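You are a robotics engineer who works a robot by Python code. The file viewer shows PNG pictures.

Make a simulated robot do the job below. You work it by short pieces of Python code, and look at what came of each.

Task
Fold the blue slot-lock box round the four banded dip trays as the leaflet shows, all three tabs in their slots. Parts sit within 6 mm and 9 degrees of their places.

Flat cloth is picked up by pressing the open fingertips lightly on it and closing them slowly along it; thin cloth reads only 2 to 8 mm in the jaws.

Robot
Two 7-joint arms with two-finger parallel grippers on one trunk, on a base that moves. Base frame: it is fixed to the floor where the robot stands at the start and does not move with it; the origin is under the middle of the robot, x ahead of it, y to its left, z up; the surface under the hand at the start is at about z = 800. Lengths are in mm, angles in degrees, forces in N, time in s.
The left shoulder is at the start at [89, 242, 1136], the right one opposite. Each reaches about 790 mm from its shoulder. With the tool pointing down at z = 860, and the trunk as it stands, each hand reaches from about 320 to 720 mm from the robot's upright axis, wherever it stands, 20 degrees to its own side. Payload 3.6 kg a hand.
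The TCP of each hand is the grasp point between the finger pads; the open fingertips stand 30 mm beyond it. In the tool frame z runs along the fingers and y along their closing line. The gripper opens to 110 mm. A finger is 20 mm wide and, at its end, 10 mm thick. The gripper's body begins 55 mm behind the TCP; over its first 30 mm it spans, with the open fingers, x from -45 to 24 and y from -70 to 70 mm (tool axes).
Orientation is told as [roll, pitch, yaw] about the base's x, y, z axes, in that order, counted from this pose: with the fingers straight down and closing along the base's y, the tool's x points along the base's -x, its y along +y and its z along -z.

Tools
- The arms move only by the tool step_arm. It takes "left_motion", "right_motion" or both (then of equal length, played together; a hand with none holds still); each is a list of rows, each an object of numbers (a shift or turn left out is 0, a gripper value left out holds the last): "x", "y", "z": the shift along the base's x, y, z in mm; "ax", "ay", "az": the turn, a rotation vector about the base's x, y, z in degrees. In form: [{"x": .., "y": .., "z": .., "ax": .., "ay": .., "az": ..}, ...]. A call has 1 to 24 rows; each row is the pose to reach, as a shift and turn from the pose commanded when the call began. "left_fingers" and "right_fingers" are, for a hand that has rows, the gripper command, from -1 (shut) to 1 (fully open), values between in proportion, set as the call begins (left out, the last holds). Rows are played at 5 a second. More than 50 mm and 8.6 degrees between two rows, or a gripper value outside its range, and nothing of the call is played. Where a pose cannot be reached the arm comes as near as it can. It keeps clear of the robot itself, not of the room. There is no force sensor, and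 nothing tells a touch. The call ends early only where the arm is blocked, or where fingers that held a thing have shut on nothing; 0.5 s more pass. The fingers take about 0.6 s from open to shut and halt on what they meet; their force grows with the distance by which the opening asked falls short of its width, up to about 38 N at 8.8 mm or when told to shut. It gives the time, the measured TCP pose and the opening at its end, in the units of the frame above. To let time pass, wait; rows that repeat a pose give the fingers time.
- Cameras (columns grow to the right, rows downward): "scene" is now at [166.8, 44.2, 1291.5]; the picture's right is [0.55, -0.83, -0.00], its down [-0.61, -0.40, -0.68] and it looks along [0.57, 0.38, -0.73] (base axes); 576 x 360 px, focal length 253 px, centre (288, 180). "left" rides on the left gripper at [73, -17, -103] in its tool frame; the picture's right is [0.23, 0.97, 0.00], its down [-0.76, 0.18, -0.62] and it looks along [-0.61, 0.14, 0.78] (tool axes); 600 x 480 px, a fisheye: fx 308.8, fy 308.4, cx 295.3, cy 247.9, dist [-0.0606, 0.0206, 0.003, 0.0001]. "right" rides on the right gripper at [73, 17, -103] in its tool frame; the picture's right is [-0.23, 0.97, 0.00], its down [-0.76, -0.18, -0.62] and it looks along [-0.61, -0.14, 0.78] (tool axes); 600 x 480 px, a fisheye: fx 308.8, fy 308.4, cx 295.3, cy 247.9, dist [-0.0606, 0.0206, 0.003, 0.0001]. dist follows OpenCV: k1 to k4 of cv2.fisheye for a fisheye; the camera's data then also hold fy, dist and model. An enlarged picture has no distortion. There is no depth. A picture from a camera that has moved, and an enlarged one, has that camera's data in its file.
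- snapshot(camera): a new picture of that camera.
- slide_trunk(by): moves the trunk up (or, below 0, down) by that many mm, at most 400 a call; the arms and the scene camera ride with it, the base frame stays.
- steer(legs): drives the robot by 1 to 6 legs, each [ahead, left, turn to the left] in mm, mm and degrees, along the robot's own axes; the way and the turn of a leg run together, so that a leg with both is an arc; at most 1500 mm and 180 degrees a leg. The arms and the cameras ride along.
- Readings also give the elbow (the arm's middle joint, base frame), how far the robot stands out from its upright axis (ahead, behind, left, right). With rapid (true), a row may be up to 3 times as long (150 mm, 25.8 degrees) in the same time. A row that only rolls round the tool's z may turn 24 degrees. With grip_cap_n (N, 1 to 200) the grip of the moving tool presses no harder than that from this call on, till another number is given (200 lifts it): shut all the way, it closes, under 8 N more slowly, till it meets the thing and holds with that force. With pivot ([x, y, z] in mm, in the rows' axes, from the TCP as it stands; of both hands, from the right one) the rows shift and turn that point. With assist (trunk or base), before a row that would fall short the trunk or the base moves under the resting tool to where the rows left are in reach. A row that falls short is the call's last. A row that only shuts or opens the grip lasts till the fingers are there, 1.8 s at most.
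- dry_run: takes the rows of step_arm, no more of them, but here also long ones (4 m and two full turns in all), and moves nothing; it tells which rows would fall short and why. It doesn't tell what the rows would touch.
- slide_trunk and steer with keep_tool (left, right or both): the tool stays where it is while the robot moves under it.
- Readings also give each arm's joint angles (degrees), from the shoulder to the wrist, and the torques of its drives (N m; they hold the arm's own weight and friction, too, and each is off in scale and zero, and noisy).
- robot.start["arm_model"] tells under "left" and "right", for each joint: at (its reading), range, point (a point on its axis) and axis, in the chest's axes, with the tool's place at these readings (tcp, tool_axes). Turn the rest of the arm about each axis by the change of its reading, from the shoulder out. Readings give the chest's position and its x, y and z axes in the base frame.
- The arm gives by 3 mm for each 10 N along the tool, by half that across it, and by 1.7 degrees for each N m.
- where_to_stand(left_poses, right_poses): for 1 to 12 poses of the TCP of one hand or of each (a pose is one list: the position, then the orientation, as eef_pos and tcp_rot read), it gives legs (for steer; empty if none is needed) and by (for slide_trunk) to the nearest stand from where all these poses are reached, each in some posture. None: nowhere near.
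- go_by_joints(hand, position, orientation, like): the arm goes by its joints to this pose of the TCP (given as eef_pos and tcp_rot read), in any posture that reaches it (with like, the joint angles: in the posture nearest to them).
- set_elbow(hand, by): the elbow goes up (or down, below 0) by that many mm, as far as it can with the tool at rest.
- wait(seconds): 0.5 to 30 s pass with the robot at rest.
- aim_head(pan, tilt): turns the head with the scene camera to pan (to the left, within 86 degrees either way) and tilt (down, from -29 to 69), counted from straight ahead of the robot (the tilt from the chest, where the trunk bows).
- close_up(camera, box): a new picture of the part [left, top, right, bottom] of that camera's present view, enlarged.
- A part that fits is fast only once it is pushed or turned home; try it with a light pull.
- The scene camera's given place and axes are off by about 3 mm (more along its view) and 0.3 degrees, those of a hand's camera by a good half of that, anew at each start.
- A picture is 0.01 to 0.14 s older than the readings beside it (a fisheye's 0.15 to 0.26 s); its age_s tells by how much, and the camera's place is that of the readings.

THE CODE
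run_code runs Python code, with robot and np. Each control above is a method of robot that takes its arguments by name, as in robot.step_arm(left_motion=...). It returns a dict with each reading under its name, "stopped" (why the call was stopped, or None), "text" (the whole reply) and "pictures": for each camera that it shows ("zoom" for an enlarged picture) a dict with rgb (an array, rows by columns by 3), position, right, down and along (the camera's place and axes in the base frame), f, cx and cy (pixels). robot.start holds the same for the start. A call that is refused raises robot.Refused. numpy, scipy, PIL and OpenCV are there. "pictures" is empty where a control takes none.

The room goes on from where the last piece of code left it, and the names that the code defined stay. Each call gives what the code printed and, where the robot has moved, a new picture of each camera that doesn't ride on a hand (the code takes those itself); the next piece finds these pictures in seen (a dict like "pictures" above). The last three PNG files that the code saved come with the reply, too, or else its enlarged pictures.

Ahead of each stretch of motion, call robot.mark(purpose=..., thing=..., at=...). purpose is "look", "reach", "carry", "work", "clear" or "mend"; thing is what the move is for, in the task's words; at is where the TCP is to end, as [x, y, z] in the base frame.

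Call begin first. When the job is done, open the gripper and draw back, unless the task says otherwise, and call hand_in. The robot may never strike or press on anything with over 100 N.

Request:
begin()

```text
The code runs in /workdir/runs/start0.
time_s: 0.0
left_eef_pos: [465.4, 359.1, 1062.1]
left_tcp_rot: [0.0, 0.0, 10.8]
left_gripper_width: 109.9
left_joint angles: [108.8, 66.1, -77.9, 105.3, 150.3, -137.2, 103.5]
left_joint torques: [12.27, -1.66, 6.31, -1.18, -0.1, -0.04, -0.06]
left_elbow: [242.3, 514.8, 1164.2]
right_eef_pos: [434.7, 90.4, 1103.1]
right_tcp_rot: [0.0, 0.1, 10.7]
right_gripper_width: 109.9
right_joint angles: [130.7, -4.4, -96.3, 77.6, -93.6, 107.5, -145.2]
right_joint torques: [12.95, 4.52, 4.7, -2.26, 0.11, -0.07, -0.04]
right_elbow: [357.9, -190.1, 1286.9]
trunk travel left (down, up): [-253.0, 510.0]
robot x, y, heading: [0.1, 1.8, 0.1]
stands out: [517.0, 302.0, 585.0, 299.0]
chest position: [69.4, 0.4, 1140.3]
chest axes: [[0.981, 0.0, -0.1938], [0.0, 1.0, -0.0002], [0.1938, 0.0002, 0.981]]
head pan, tilt: [33.5, 47.1]
at 0 s; pictures: scene
```

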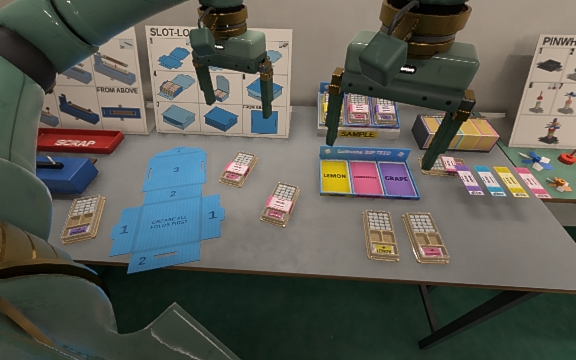

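```python
from PIL import Image
import cv2
print(robot.start.keys())
print(robot.start['text'])
print(robot.start['arm_model'])
def save(p,name):
    Image.fromarray(p['rgb']).save(name)
r=robot.close_up(camera='scene',box=[140,20,300,140]); save(r['pictures']['zoom'],'a.png')
print({k:v for k,v in r['pictures']['zoom'].items() if k!='rgb'}, r['pictures']['zoom']['rgb'].shape)
r=robot.close_up(camera='scene',box=[90,135,250,285]); save(r['pictures']['zoom'],'b.png')
r=robot.close_up(camera='scene',box=[300,70,540,280]); save(r['pictures']['zoom'],'c.png')
```

```text
dict_keys(['stopped', 'text', 'time_s', 'left_eef_pos', 'left_tcp_rot', 'left_gripper_width', 'left_joint angles', 'left_joint torques', 'left_elbow', 'right_eef_pos', 'right_tcp_rot', 'right_gripper_width', 'right_joint angles', 'right_joint torques', 'right_elbow', 'trunk travel left (down, up)', 'robot x, y, heading', 'stands out', 'chest position', 'chest axes', 'head pan, tilt', 'pictures', 'arm_model'])
time_s: 0.0
left_eef_pos: [465.4, 359.1, 1062.1]
left_tcp_rot: [0.0, 0.0, 10.8]
left_gripper_width: 109.9
left_joint angles: [108.8, 66.1, -77.9, 105.3, 150.3, -137.2, 103.5]
left_joint torques: [12.27, -1.66, 6.31, -1.18, -0.1, -0.04, -0.06]
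left_elbow: [242.3, 514.8, 1164.2]
right_eef_pos: [434.7, 90.4, 1103.1]
right_tcp_rot: [0.0, 0.1, 10.7]
right_gripper_width: 109.9
right_joint angles: [130.7, -4.4, -96.3, 77.6, -93.6, 107.5, -145.2]
right_joint torques: [12.95, 4.52, 4.7, -2.26, 0.11, -0.07, -0.04]
right_elbow: [357.9, -190.1, 1286.9]
trunk travel left (down, up): [-253.0, 510.0]
robot x, y, heading: [0.1, 1.8, 0.1]
stands out: [517.0, 302.0, 585.0, 299.0]
chest position: [69.4, 0.4, 1140.3]
chest axes: [[0.981, 0.0, -0.1938], [0.0, 1.0, -0.0002], [0.1938, 0.0002, 0.981]]
head pan, tilt: [33.5, 47.1]
{'left': {'at': [108.79, 66.13, -77.92, 105.3, 150.26, -137.23, 103.5], 'range': [[-66.0, 170.0], [-23.0, 147.0], [-147.0, 147.0], [2.0, 144.0], [-164.0, 164.0], [-164.0, 164.0], [-172.0, 172.0]], 'point': [[19.3, 173.4, 0.2], [19.3, 241.5, 0.2], [55.1, 327.0, 12.5], [161.5, 515.2, 55.2], [238.2, 480.5, 102.7], [365.5, 358.5, 187.8], [376.2, 358.5, 133.9]], 'axis': [[0.0, -1.0, -0.0002], [-0.3227, -0.0002, 0.9465], [-0.3829, -0.9145, -0.1308], [0.4967, -0.0845, -0.8638], [-0.6502, 0.623, -0.4348], [-0.9456, 0.0411, 0.3227], [-0.1942, 0.0, 0.981]], 'slides': [False, False, False, False, False, False, False], 'tcp': [402.4, 358.5, 1.5], 'tool_axes': [[-0.9637, -0.1871, -0.1907], [-0.1835, 0.9823, -0.0363], [0.1942, 0.0, -0.981]]}, 'right': {'at': [130.75, -4.35, -96.34, 77.56, -93.63, 107.54, -145.21], 'range': [[-66.0, 170.0], [-23.0, 147.0], [-147.0, 147.0], [2.0, 144.0], [-164.0, 164.0], [-164.0, 164.0], [-172.0, 172.0]], 'point': [[19.3, -173.9, 0.1], [19.3, -242.0, 0.1], [90.0, -234.9, 61.1], [255.3, -189.4, 199.5], [293.1, -102.8, 219.8], [327.8, 89.9, 221.9], [338.4, 89.9, 168.0]], 'axis': [[0.0, -1.0, -0.0002], [0.6532, 0.0002, -0.7572], [0.755, 0.0757, 0.6513], [-0.6555, 0.1099, 0.7471], [0.1773, 0.9841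, 0.0108], [-0.5097, 0.6068, -0.6099], [0.1933, 0.0006, -0.9811]], 'slides': [False, False, False, False, False, False, False], 'tcp': [364.5, 90.0, 35.5], 'tool_axes': [[-0.9639, -0.1865, -0.1901], [-0.1831, 0.9825, -0.0355], [0.1933, 0.0006, -0.9811]]}}
{'position': array([ 166.8,   44.2, 1291.5]), 'right': array([ 5.513e-01, -8.343e-01, -1.000e-04]), 'down': array([-0.6116, -0.404 , -0.6803]), 'along': array([ 0.5675,  0.3751, -0.733 ]), 'f': 759.2, 'cx': 492.0, 'cy': 480.0, 'age_s': 0.031} (360, 576, 3)
at 0 s; pictures: a.png, b.png, c.png
```

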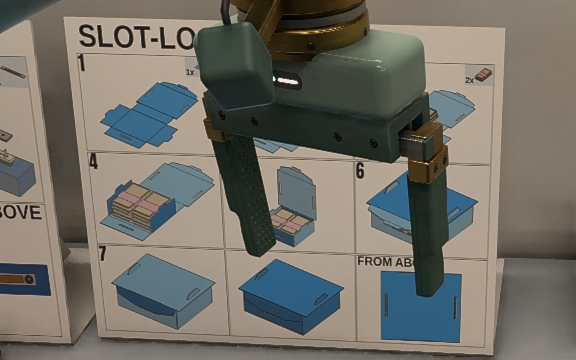

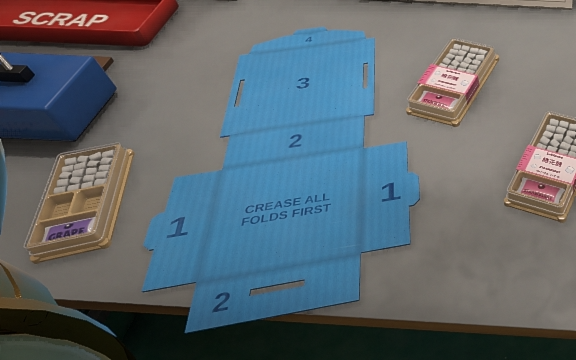

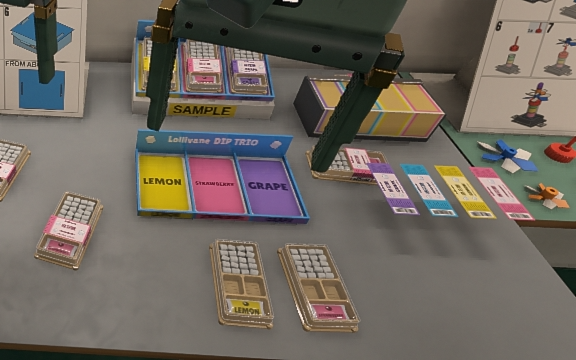

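```python
L=robot.snapshot(camera='left')['pictures']['left']; save(L,'a.png')
R=robot.snapshot(camera='right')['pictures']['right']; save(R,'b.png')
print({k:v for k,v in L.items() if k!='rgb'})
print({k:v for k,v in R.items() if k!='rgb'})
S=robot.snapshot(camera='scene')['pictures']['scene']
Image.fromarray(S['rgb']).resize((1152,720),Image.LANCZOS).save('c.png')
```

```text
{'position': array([ 396.9,  328.2, 1166.3]), 'right': array([-4.053e-01,  9.142e-01, -5.000e-04]), 'down': array([0.7142, 0.3169, 0.624 ]), 'along': array([ 0.5707,  0.2526, -0.7814]), 'f': 308.8, 'cx': 295.3, 'cy': 247.9, 'fy': 308.4, 'dist': array([-0.0606,  0.0206,  0.003 ,  0.0001]), 'model': 'fisheye', 'age_s': 0.24}
{'position': array([ 362.2,   93.5, 1205.8]), 'right': array([ 4.210e-02,  9.991e-01, -2.000e-04]), 'down': array([ 0.7828, -0.0329,  0.6213]), 'along': array([ 0.6208, -0.0264, -0.7836]), 'f': 308.8, 'cx': 295.3, 'cy': 247.9, 'fy': 308.4, 'dist': array([-0.0606,  0.0206,  0.003 ,  0.0001]), 'model': 'fisheye', 'age_s': 0.234}
at 0 s; pictures: a.png, b.png, c.png
```

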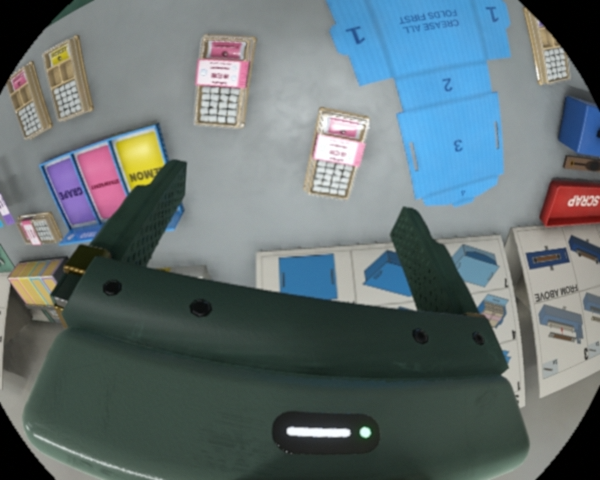

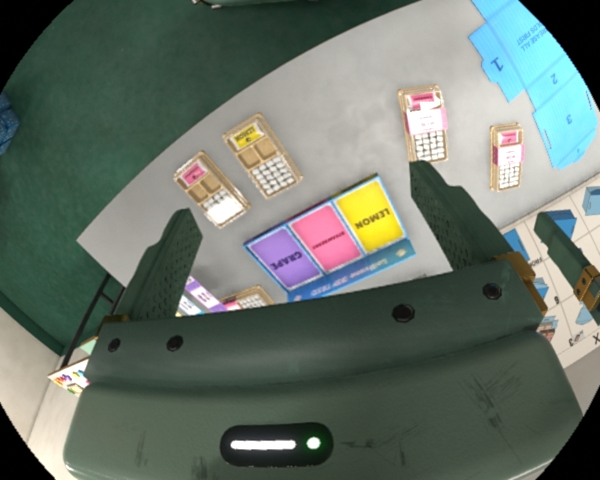

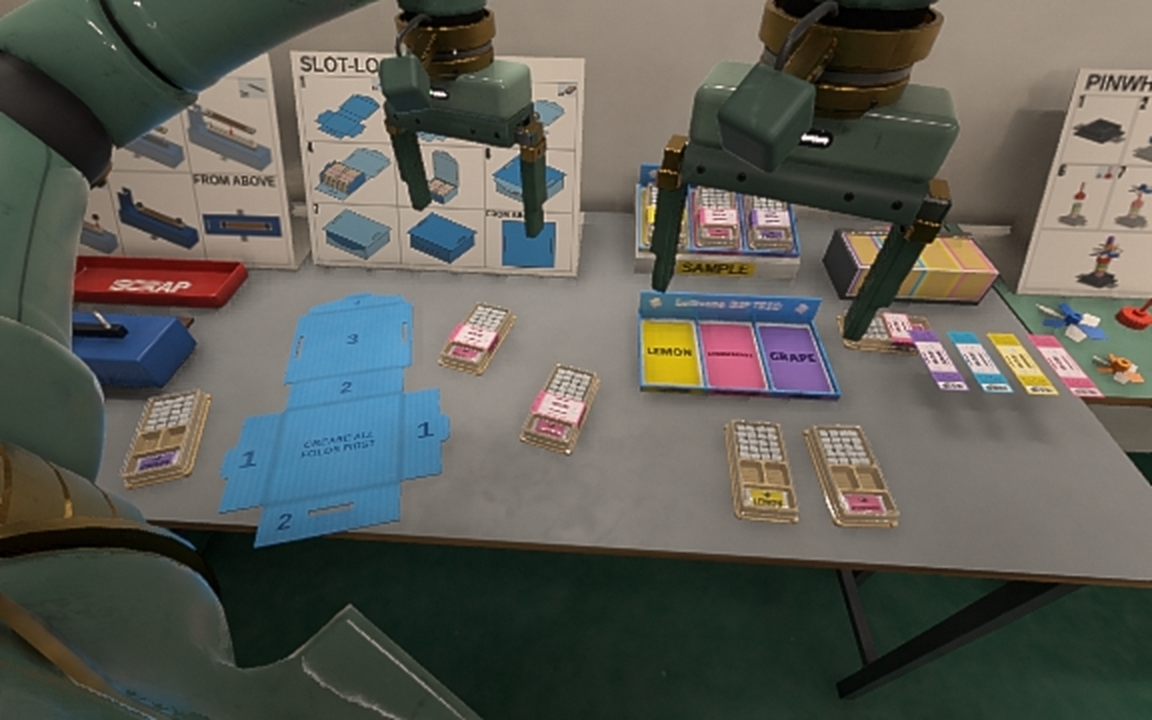

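```python
def zoom(cam,box,name=None):
    p=robot.close_up(camera=cam,box=box)['pictures']['zoom']
    if name: save(p,name)
    return p
def mont(ps,name,cols=2,scale=1):
    ims=[Image.fromarray(p['rgb'] if isinstance(p,dict) else p) for p in ps]
    w=max(i.width for i in ims);h=max(i.height for i in ims)
    rows=(len(ims)+cols-1)//cols
    M=Image.new('RGB',(w*cols,h*rows))
    for k,i in enumerate(ims): M.paste(i,((k%cols)*w,(k//cols)*h))
    if scale!=1: M=M.resize((int(M.width*scale),int(M.height*scale)),Image.LANCZOS)
    M.save(name)
mont([zoom('scene',[205,145,275,195]),zoom('scene',[245,178,315,230]),zoom('scene',[405,140,485,190]),zoom('scene',[310,75,410,145])],'a.png')
mont([zoom('scene',[148,36,208,76]),zoom('scene',[150,70,210,108]),zoom('scene',[195,70,255,108]),zoom('scene',[237,70,297,108]),zoom('scene',[150,102,210,138]),zoom('scene',[195,102,255,138])],'b.png')
mont([zoom('left',[240,220,400,330]),zoom('left',[400,220,540,410])],'c.png')
```

```text
at 0 s; pictures: a.png, b.png, c.png
```

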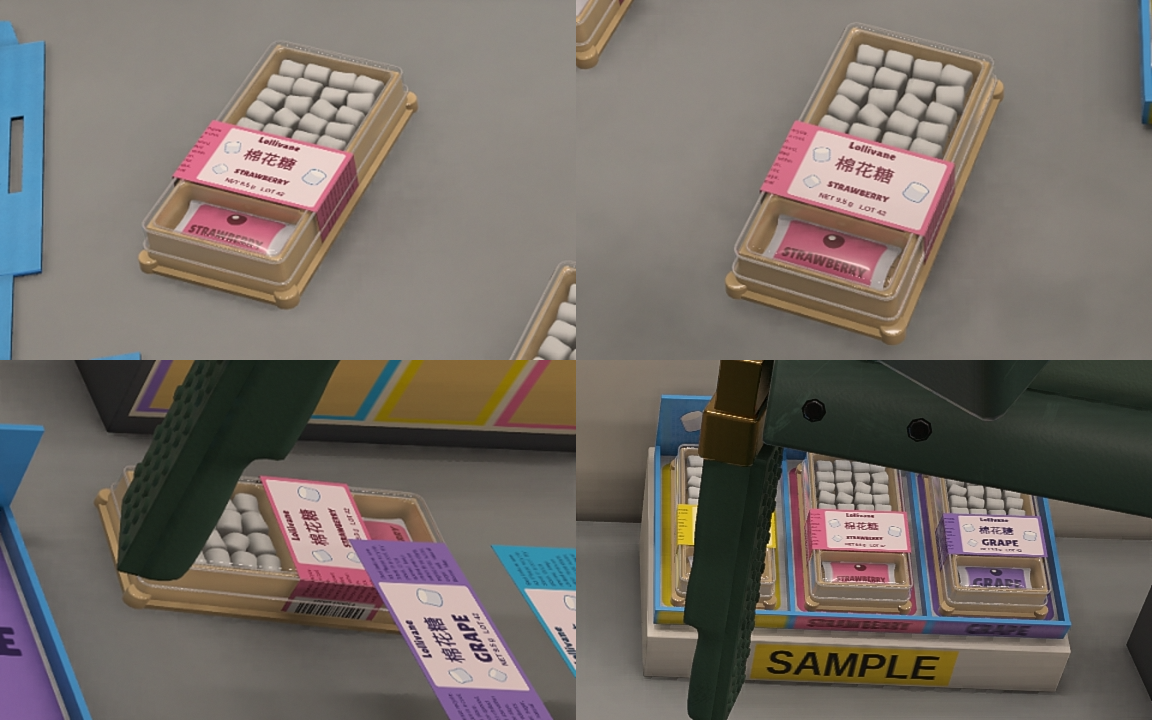

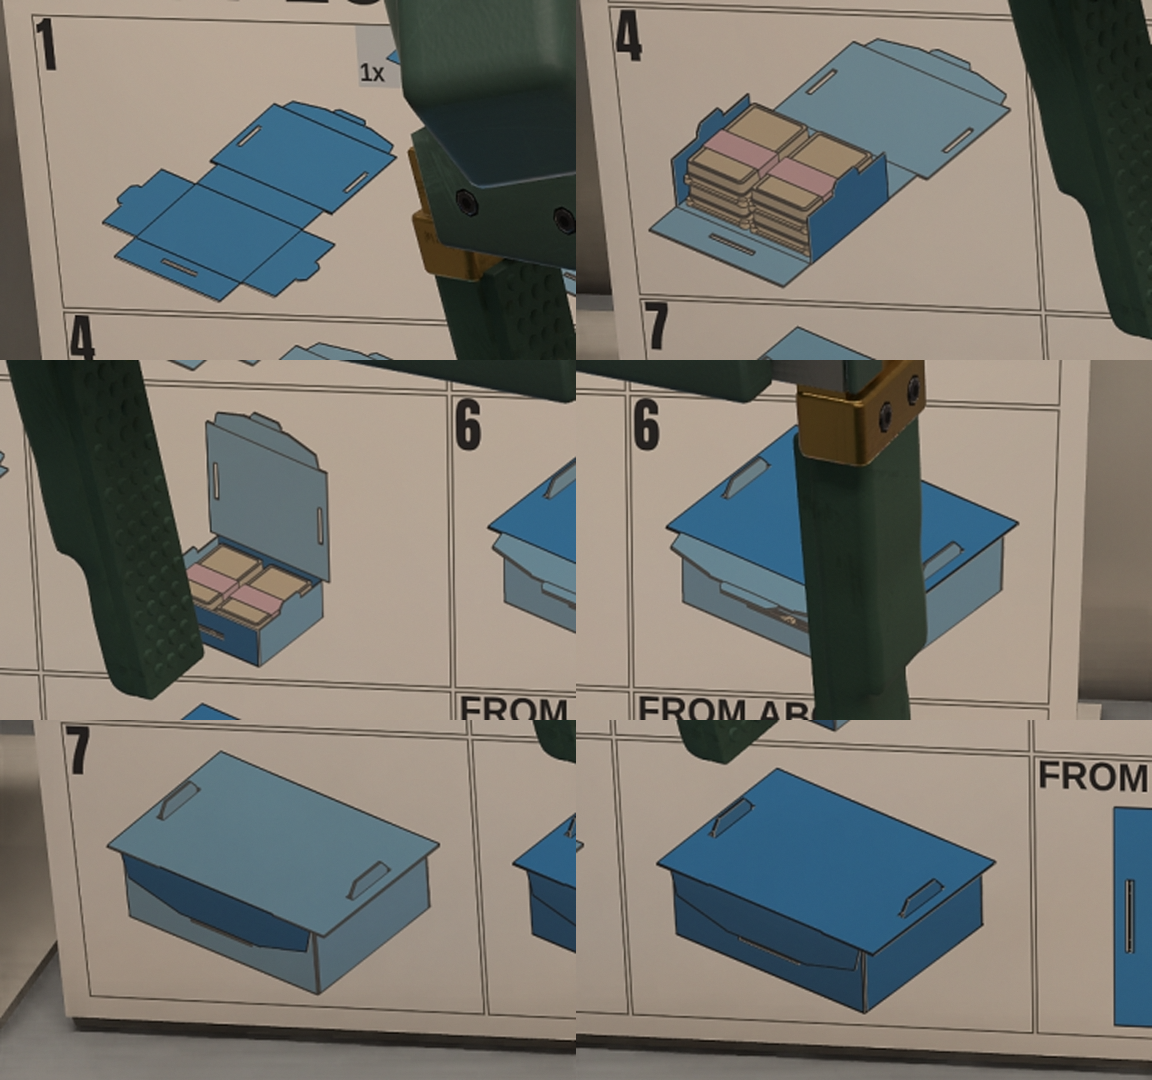

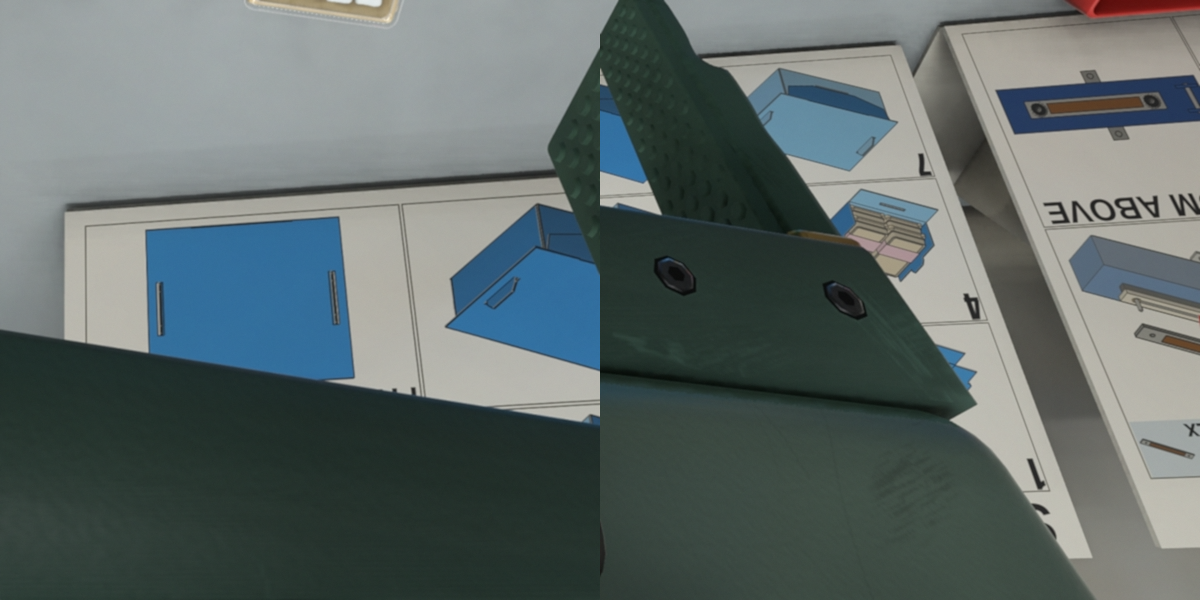

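```python
def ray(p,u,v):
    if p.get('model')=='fisheye':
        K=np.array([[p['f'],0,p['cx']],[0,p['fy'],p['cy']],[0,0,1]])
        xd=(u-p['cx'])/p['f']; yd=(v-p['cy'])/p['fy']
        td=np.hypot(xd,yd); k=p['dist']; t=td
        for _ in range(20):
            f=t*(1+k[0]*t**2+k[1]*t**4+k[2]*t**6+k[3]*t**8)-td
            df=1+3*k[0]*t**2+5*k[1]*t**4+7*k[2]*t**6+9*k[3]*t**8
            t-=f/df
        s=np.sin(t)/td if td>1e-9 else 1
        c=np.array([xd*s,yd*s,np.cos(t)])
    else:
        c=np.array([(u-p['cx'])/p['f'],(v-p['cy'])/p.get('fy',p['f']),1.0])
    d=c[0]*np.array(p['right'])+c[1]*np.array(p['down'])+c[2]*np.array(p['along'])
    return np.array(p['position'],float),d/np.linalg.norm(d)
def hit(p,u,v,z=800):
    o,d=ray(p,u,v); return o+d*(z-o[2])/d[2]
def proj(p,X):
    X=np.asarray(X,float); D=X-np.array(p['position'])
    x=D@np.array(p['right']);y=D@np.array(p['down']);z=D@np.array(p['along'])
    if p.get('model')=='fisheye':
        r=np.hypot(x,y)+1e-9;t=np.arctan2(r,z);k=p['dist']
        td=t*(1+k[0]*t**2+k[1]*t**4+k[2]*t**6+k[3]*t**8)
        return np.stack([p['cx']+p['f']*td*x/r,p['cy']+p['fy']*td*y/r],-1)
    z=np.where(z>1,z,1e-3)
    return np.stack([p['cx']+p['f']*x/z,p['cy']+p.get('fy',p['f'])*y/z],-1)
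def tri(obs):
    A=np.zeros((3,3));b=np.zeros(3);rs=[]
    for p,u,v in obs:
        o,d=ray(p,u,v);M=np.eye(3)-np.outer(d,d);A+=M;b+=M@o;rs.append((o,M))
    X=np.linalg.solve(A,b)
    return X,[round(float(np.linalg.norm(M@(X-o))),1) for o,M in rs]
def ortho(p,xr,yr,z=800,s=1.0,grid=100):
    # picture: up=+x, left=+y
    xs=np.arange(xr[1],xr[0],-1/s);ys=np.arange(yr[1],yr[0],-1/s)
    X,Y=np.meshgrid(xs,ys,indexing='ij')
    uv=proj(p,np.stack([X,Y,np.full_like(X,z)],-1)).astype(np.float32)
    im=cv2.remap(p['rgb'],uv[...,0],uv[...,1],cv2.INTER_CUBIC)
    if grid:
        for x in range(int(np.ceil(xr[0]/grid))*grid,int(xr[1]),grid):
            r=int((xr[1]-x)*s);cv2.line(im,(0,r),(im.shape[1],r),(255,255,0),1);cv2.putText(im,str(x),(2,r-2),0,0.4,(255,255,255))
        for y in range(int(np.ceil(yr[0]/grid))*grid,int(yr[1]),grid):
            c=int((yr[1]-y)*s);cv2.line(im,(c,0),(c,im.shape[0]),(255,255,0),1);cv2.putText(im,str(y),(c+2,12),0,0.4,(255,255,255))
    return im
np.set_printoptions(precision=1,suppress=True)
Image.fromarray(ortho(S,(-100,1200),(-500,1100),s=0.8)).save('a.png')
print(hit(S,80,262),hit(S,570,291))
for a,b,c in [((206,150),(399,118),None),((204,178),(0,0),None)]: print(hit(S,*a))
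```

```text
[123.6 523.6 800. ] [ 602.1 -304.4  800. ]
[514.4 566.6 800. ]
[429.8 486.8 800. ]
at 0 s; pictures: a.png
```

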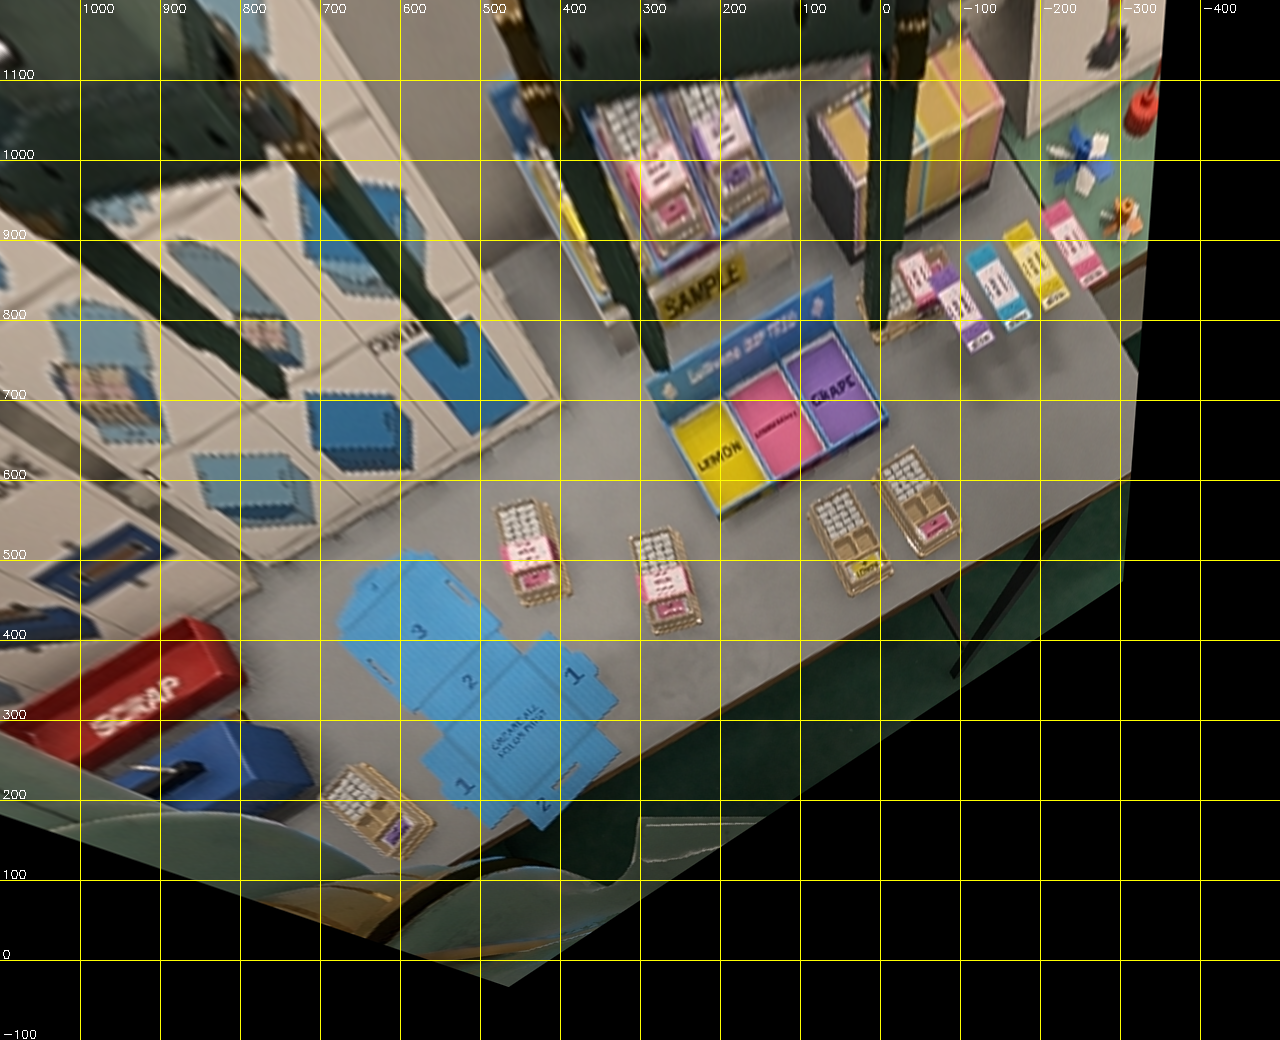

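```python
robot.mark(purpose='look',thing='banded dip trays',at=[465,359,1062])
r=robot.aim_head(pan=75,tilt=35)
print(r['text'])
S2=robot.snapshot(camera='scene')['pictures']['scene']
Image.fromarray(S2['rgb']).resize((1152,720),Image.LANCZOS).save('a.png')
```

```text
time_s: 1.5
left_eef_pos: [465.7, 359.0, 1062.0]
left_tcp_rot: [0.0, 0.0, 10.8]
left_gripper_width: 109.9
left_joint angles: [108.8, 66.1, -77.9, 105.2, 150.2, -137.2, 103.5]
left_joint torques: [12.08, -2.3, 6.44, -1.1, -0.11, -0.04, -0.07]
left_elbow: [239.9, 514.4, 1164.9]
right_eef_pos: [435.2, 90.4, 1103.0]
right_tcp_rot: [0.0, 0.1, 10.7]
right_gripper_width: 109.9
right_joint angles: [130.7, -4.4, -96.4, 77.4, -93.6, 107.6, -145.3]
right_joint torques: [12.72, 4.4, 4.83, -2.45, 0.11, -0.08, -0.01]
right_elbow: [357.9, -190.1, 1286.9]
trunk travel left (down, up): [-253.0, 510.0]
robot x, y, heading: [0.1, 1.8, 0.1]
stands out: [518.0, 302.0, 585.0, 299.0]
chest position: [69.4, 0.4, 1140.3]
chest axes: [[0.981, 0.0, -0.1938], [0.0, 1.0, -0.0002], [0.1938, 0.0002, 0.981]]
head pan, tilt: [75.0, 35.0]
at 1 s; pictures: scene, a.png
```

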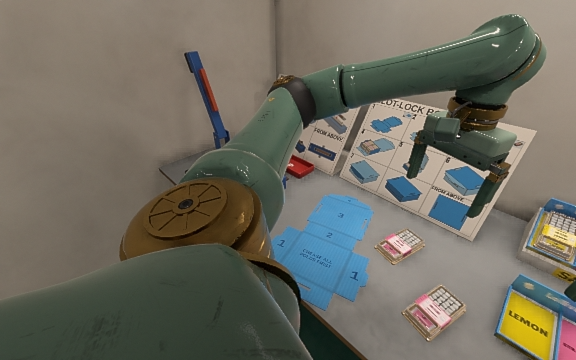

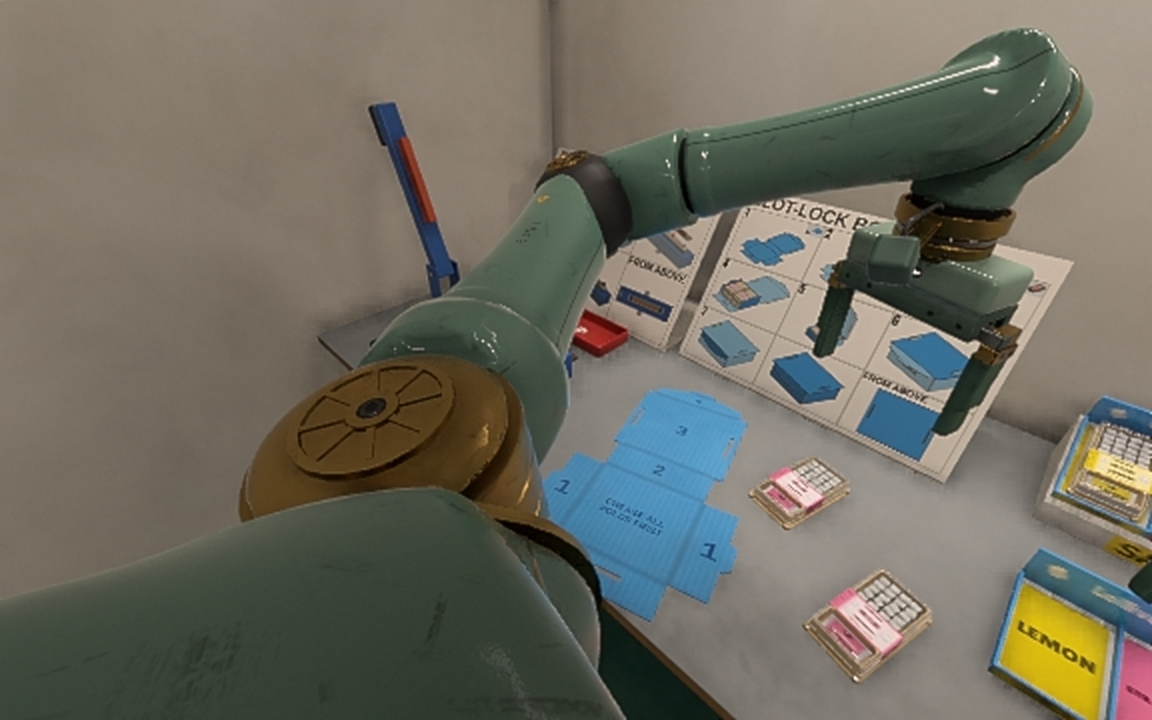

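```python
Z2=zoom('scene',[365,95,480,200],'b.png')
ZB2=zoom('scene',[265,185,385,315])
r=robot.aim_head(pan=-15,tilt=35)
S3=robot.snapshot(camera='scene')['pictures']['scene']
Image.fromarray(S3['rgb']).resize((1152,720),Image.LANCZOS).save('a.png')
```

```text
at 4 s; pictures: scene, b.png, a.png
```

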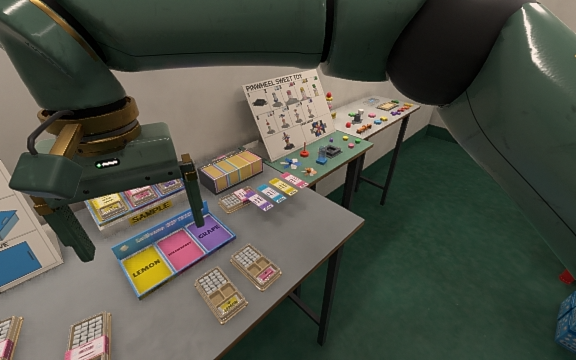

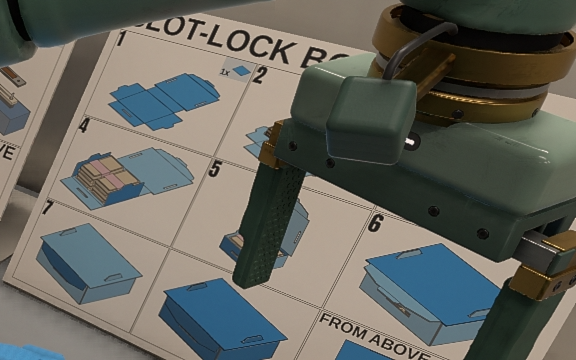

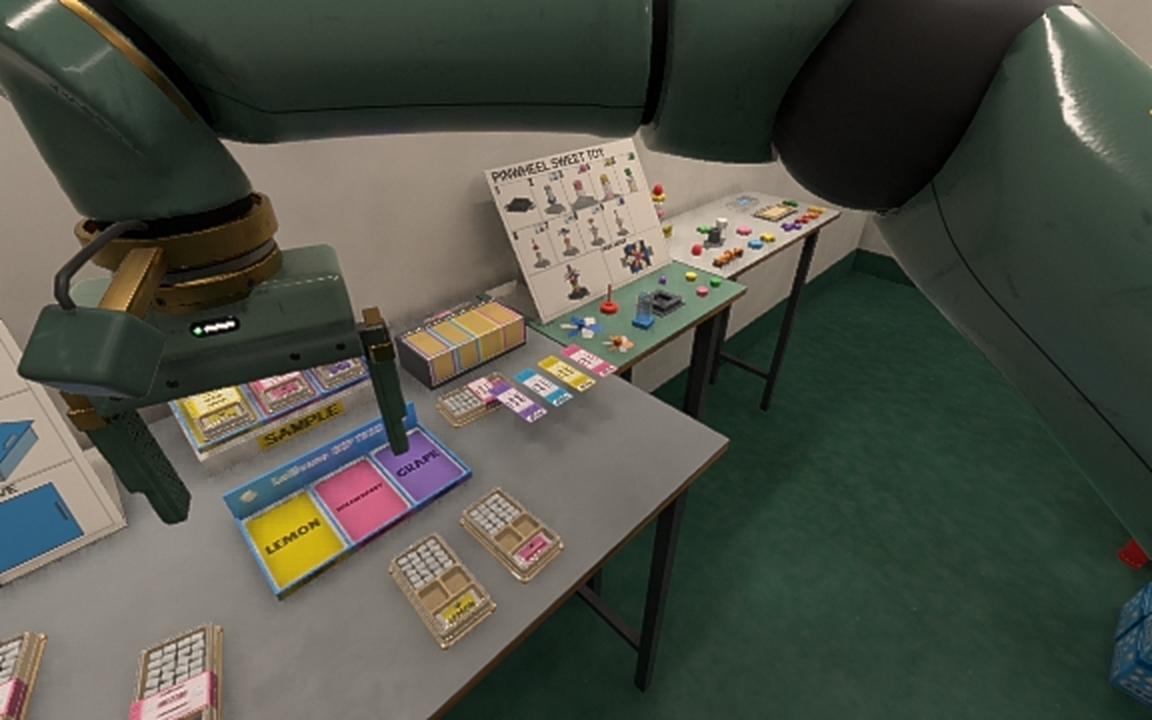

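```python
Z3a=zoom('scene',[190,138,280,200]);Z3b=zoom('scene',[210,165,320,235])
mont([Z3a,Z3b],'a.png',cols=1,scale=1.6)
```

```text
at 4 s; pictures: a.png
```

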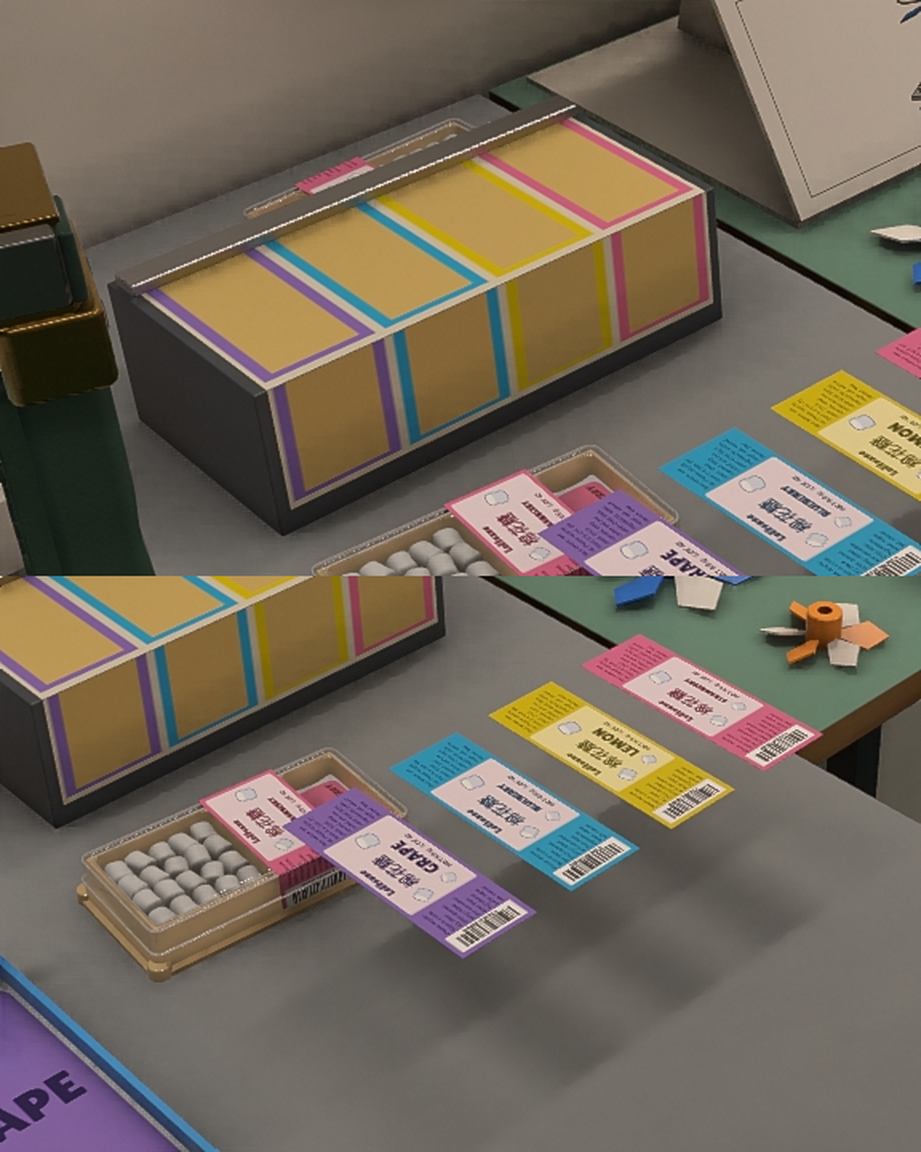

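```python
ZL1=zoom('left',[320,0,520,110]); ZL2=zoom('left',[385,75,520,215]); ZR1=zoom('right',[460,0,600,175])
mont([ZL1,ZL2],'a.png',cols=2)
save(ZR1,'b.png')
Image.fromarray(ZB2['rgb']).resize((1152,720),Image.LANCZOS).save('c.png')
for p in (ZL1,ZL2,ZR1): print(p['rgb'].shape,{k:v for k,v in p.items() if k!='rgb'})
print(hit(Z3a,248/1.6,210/1.6,824),hit(Z3a,458/1.6,120/1.6,824))
```

```text
(600, 600, 3) {'position': array([ 397.3,  328.1, 1166.2]), 'right': array([-0.4,  0.9, -0. ]), 'down': array([0.7, 0.3, 0.6]), 'along': array([ 0.6,  0.3, -0.8]), 'f': 291.6, 'cx': -25.6, 'cy': 625.2, 'age_s': 0.226}
(600, 600, 3) {'position': array([ 397.3,  328.1, 1166.2]), 'right': array([-0.4,  0.9, -0. ]), 'down': array([0.7, 0.3, 0.6]), 'along': array([ 0.6,  0.3, -0.8]), 'f': 739.1, 'cx': -223.4, 'cy': 657.9, 'age_s': 0.226}
(600, 600, 3) {'position': array([ 362.7,   93.5, 1205.8]), 'right': array([ 0.,  1., -0.]), 'down': array([ 0.8, -0. ,  0.6]), 'along': array([ 0.6, -0. , -0.8]), 'f': 320.8, 'cx': -88.0, 'cy': 687.6, 'age_s': 0.22}
[1049.8   41.1  824. ] [1104.5  -47.7  824. ]
at 4 s; pictures: a.png, b.png, c.png
```

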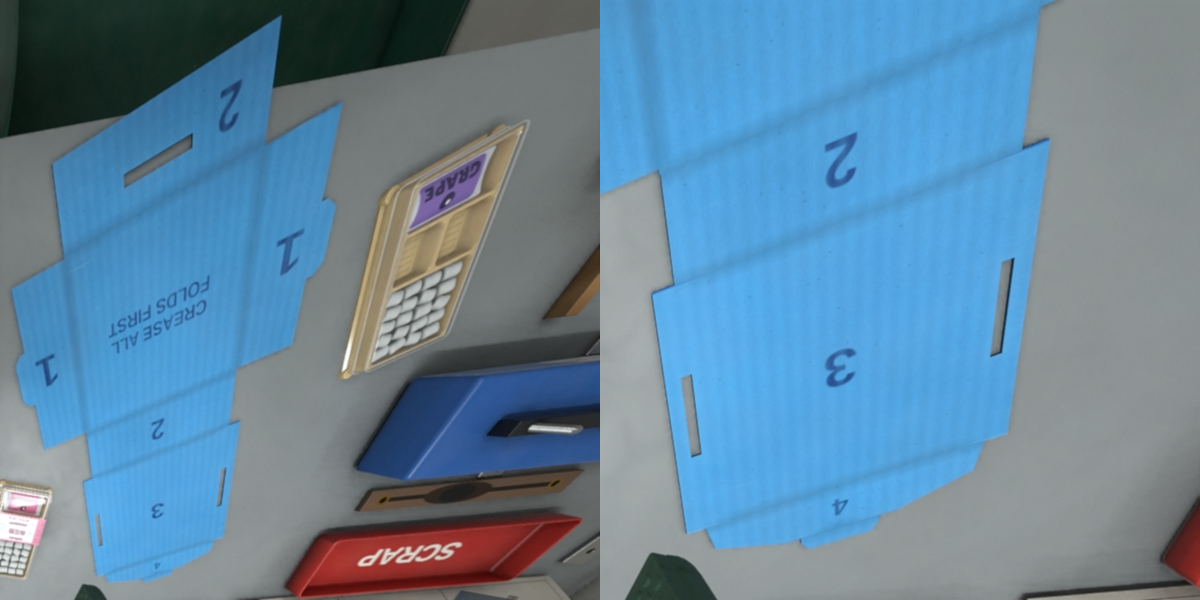

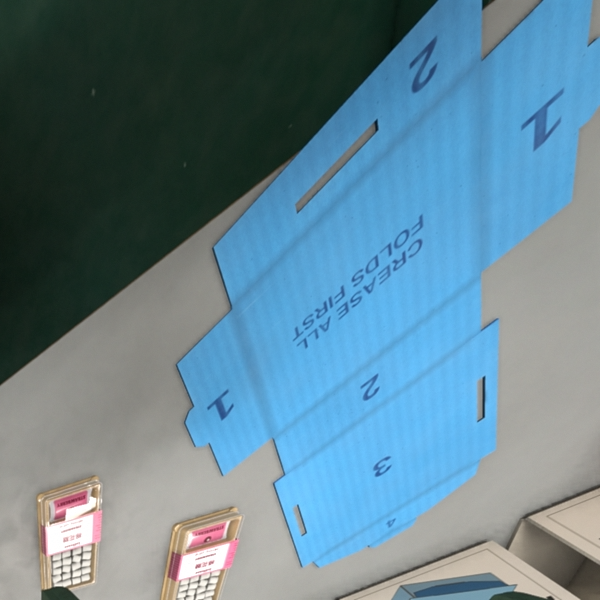

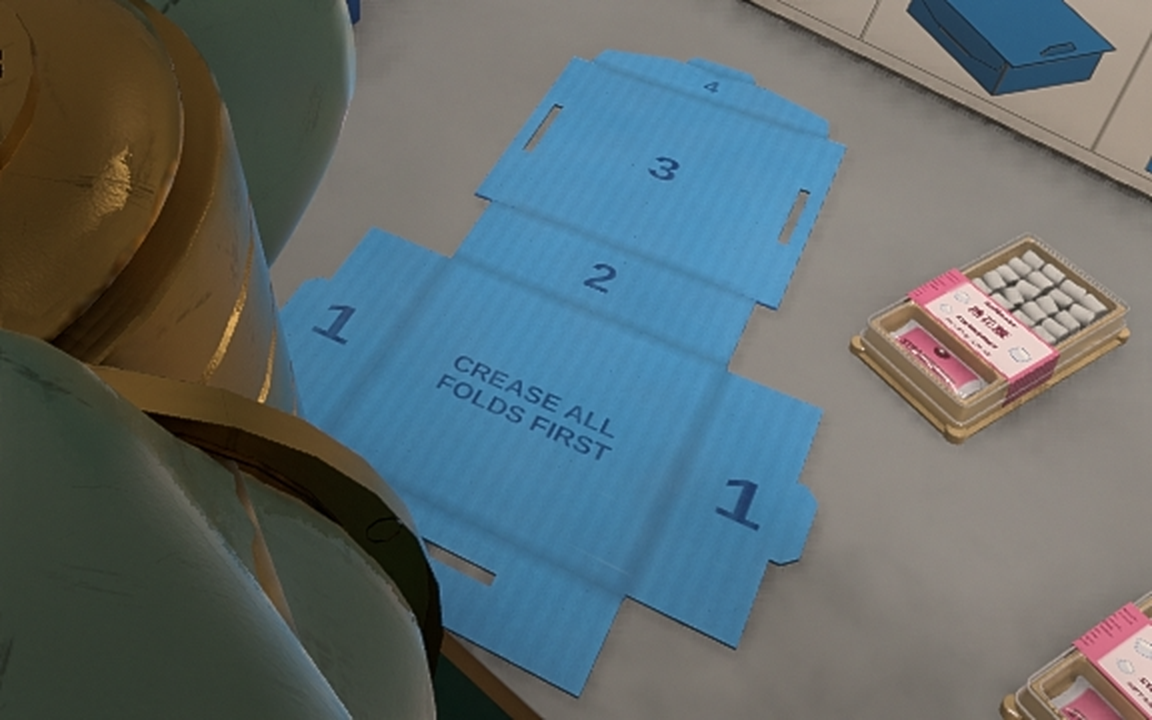

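```python
pts={
'frontR':[(ZB2,580/2,696/2),(ZL1,52,161),(ZR1,213,246)],
'baseFR':[(ZB2,626/2,597/2),(ZL1,63,260),(ZR1,232,310)],
'sideRF':[(ZB2,737/2,647/2),(ZL1,11.5,288),(ZR1,177,365)],
'sideRB':[(ZB2,822/2,408/2),(ZL1,46,450),(ZR1,224,475)],
'baseBR':[(ZB2,729/2,370/2),(ZL1,85,434),(ZR1,274,436)],
'lidRF':[(ZB2,778/2,308/2),(ZL2,52,293),(ZR1,274,482)],
'lidRB':[(ZB2,845/2,146/2),(ZL2,87,533),(ZR1,303,566)],
'lidLF':[(ZB2,475/2,193/2),(ZL2,449,140),(ZR1,498,320)],
'lidLB':[(ZB2,574/2,57/2),(ZL2,407,434),(ZR1,495,450)],
'sideLB':[(ZB2,374/2,228/2),(ZL1,293,346),(ZR1,572,204)],
}
for k,o in pts.items(): print(k,*tri(o),[hit(p,u,v,801.5)[:2] for p,u,v in o])
Image.fromarray(ortho(ZL1,(130,540),(290,710),z=801.5,s=2.5,grid=50)).save('a.png')
```

```text
frontR [262.  324.  807.9] [4.0, 2.5, 1.6] [array([265. , 322.9]), array([258.5, 326.2]), array([259.5, 329.3])]
baseFR [294.8 356.8 805.7] [4.5, 2.1, 2.5] [array([296.6, 354.1]), array([292.8, 359.1]), array([293.4, 362.6])]
sideRF [325.3 326.4 807.6] [4.2, 2.6, 1.9] [array([328.7, 324.9]), array([322.6, 328.6]), array([324.7, 332.2])]
sideRB [410.9 414.5 806.7] [4.0, 2.6, 1.5] [array([414.8, 413.6]), array([410.3, 418.4]), array([410.8, 420.4])]
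baseBR [381.2 443.2 808.2] [4.4, 2.4, 2.6] [array([385. , 442.9]), array([381.3, 447.9]), array([379.7, 451.7])]
lidRF [419.3 468.8 808.6] [3.7, 2.4, 1.5] [array([423.9, 469.9]), array([419.5, 474.2]), array([419.4, 477.1])]
lidRB [509.3 560.8 808.2] [3.3, 2.0, 1.5] [array([513.6, 562.6]), array([512.1, 567.6]), array([511.3, 570.6])]
lidLF [309.5 579.9 806.9] [3.7, 1.8, 2.0] [array([310.7, 579.9]), array([307.8, 585.9]), array([308.6, 589.6])]
lidLB [400.1 670.8 807.5] [3.9, 2.2, 1.7] [array([401.9, 671.9]), array([400.3, 679.7]), array([400.6, 682.5])]
sideLB [253.2 571.7 806.6] [5.3, 2.9, 2.5] [array([253.9, 569.3]), array([250.1, 578.7]), array([251.4, 581.8])]
at 4 s; pictures: a.png
```

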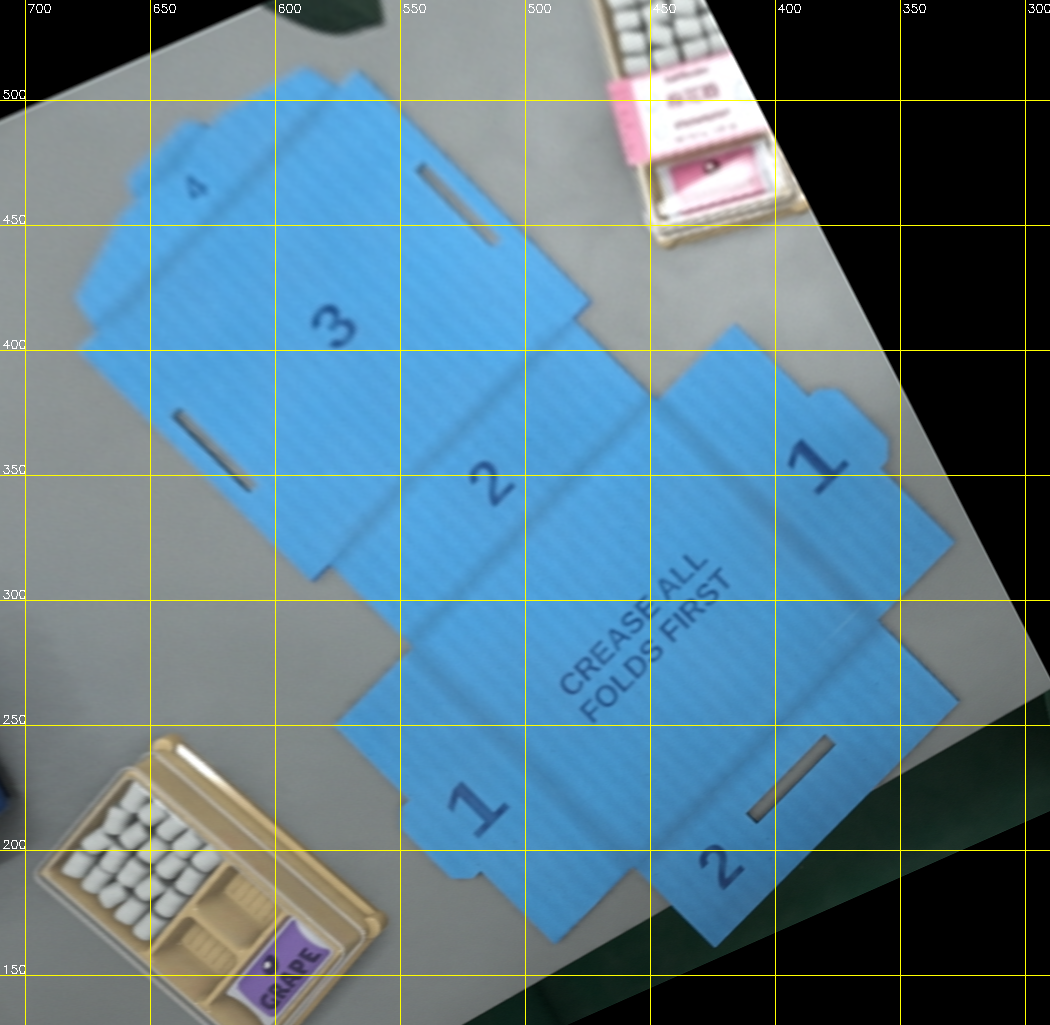

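```python
robot.mark(purpose='reach',thing='blue slot-lock box',at=[66,716,1062])
r=robot.steer(legs=[[-109,209,30]])
r=robot.aim_head(pan=0,tilt=42)
print(r['text'])
S4=robot.snapshot(camera='scene')['pictures']['scene']
Image.fromarray(S4['rgb']).resize((1152,720),Image.LANCZOS).save('a.png')
L4=robot.snapshot(camera='left')['pictures']['left'];R4=robot.snapshot(camera='right')['pictures']['right']
mont([L4,R4],'b.png')
```

```text
time_s: 7.2
left_eef_pos: [60.1, 717.9, 1061.6]
left_tcp_rot: [0.0, 0.0, 41.4]
left_gripper_width: 109.9
left_joint angles: [108.8, 66.1, -77.9, 105.2, 150.2, -137.2, 103.5]
left_joint torques: [12.14, -1.59, 6.41, -1.09, -0.1, -0.03, -0.03]
left_elbow: [-214.0, 734.1, 1162.2]
right_eef_pos: [171.5, 470.2, 1102.2]
right_tcp_rot: [0.0, 0.1, 41.5]
right_gripper_width: 109.9
right_joint angles: [130.7, -4.4, -96.4, 77.4, -93.6, 107.6, -145.3]
right_joint torques: [12.87, 4.43, 4.9, -2.33, 0.17, -0.08, 0.02]
right_elbow: [244.4, 189.1, 1287.0]
trunk travel left (down, up): [-253.0, 510.0]
robot x, y, heading: [-153.1, 170.1, 30.6]
stands out: [518.0, 306.0, 585.0, 299.0]
chest position: [-96.8, 206.3, 1139.2]
chest axes: [[0.8442, 0.4998, -0.1938], [-0.5095, 0.8605, -0.0002], [0.1666, 0.0989, 0.981]]
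head pan, tilt: [0.0, 41.9]
at 7 s; pictures: scene, a.png, b.png
```

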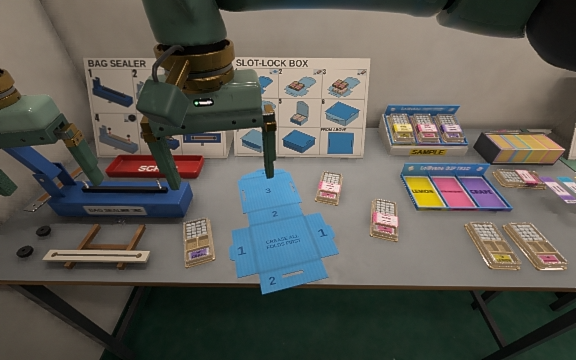

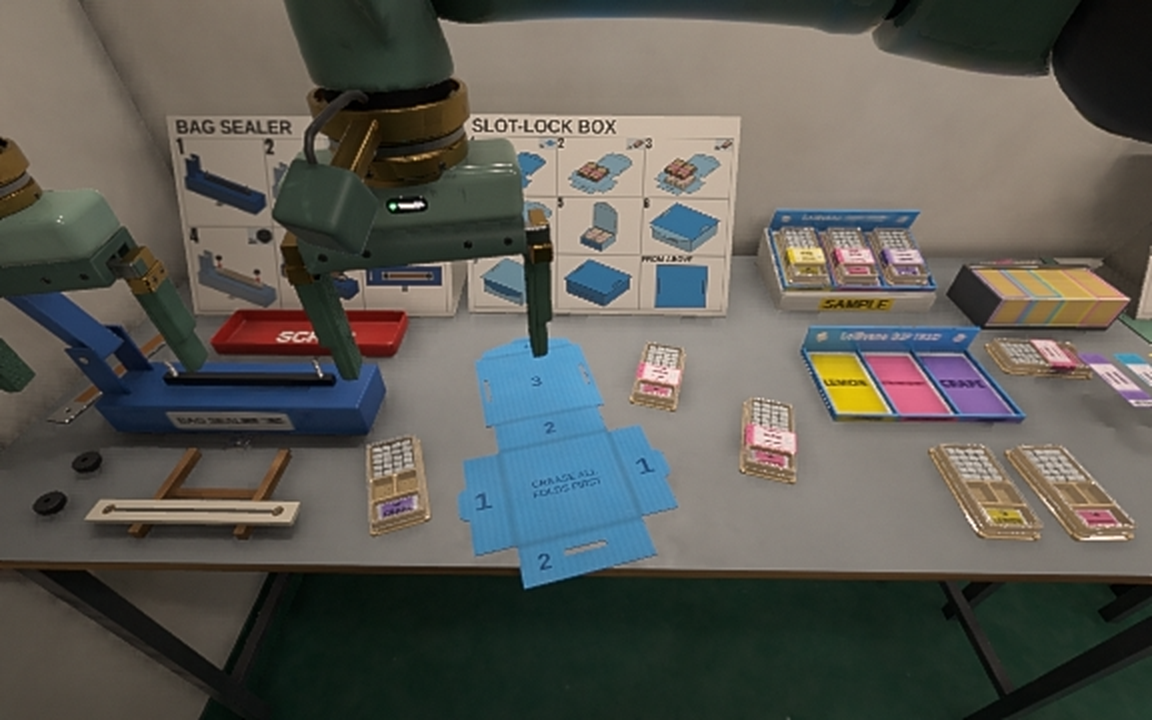

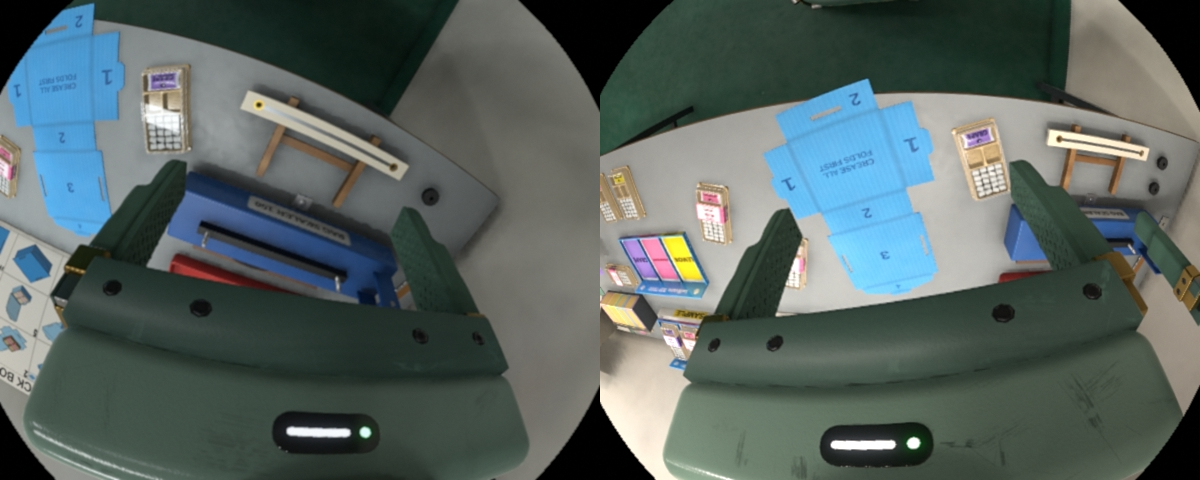

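```python
mont([zoom('scene',[277,67,325,99]),zoom('scene',[320,67,368,99]),zoom('scene',[277,97,323,128]),zoom('scene',[319,97,365,128])],'a.png',scale=1.2)
ZS4=zoom('scene',[225,165,345,298]); ZR4=zoom('right',[155,70,350,305]); ZL4=zoom('left',[0,0,135,240])
Image.fromarray(ZS4['rgb']).resize((1152,720),Image.LANCZOS).save('b.png')
mont([ZR4,zoom('right',[230,235,345,305])],'c.png')
```

```text
at 7 s; pictures: a.png, b.png, c.png
```

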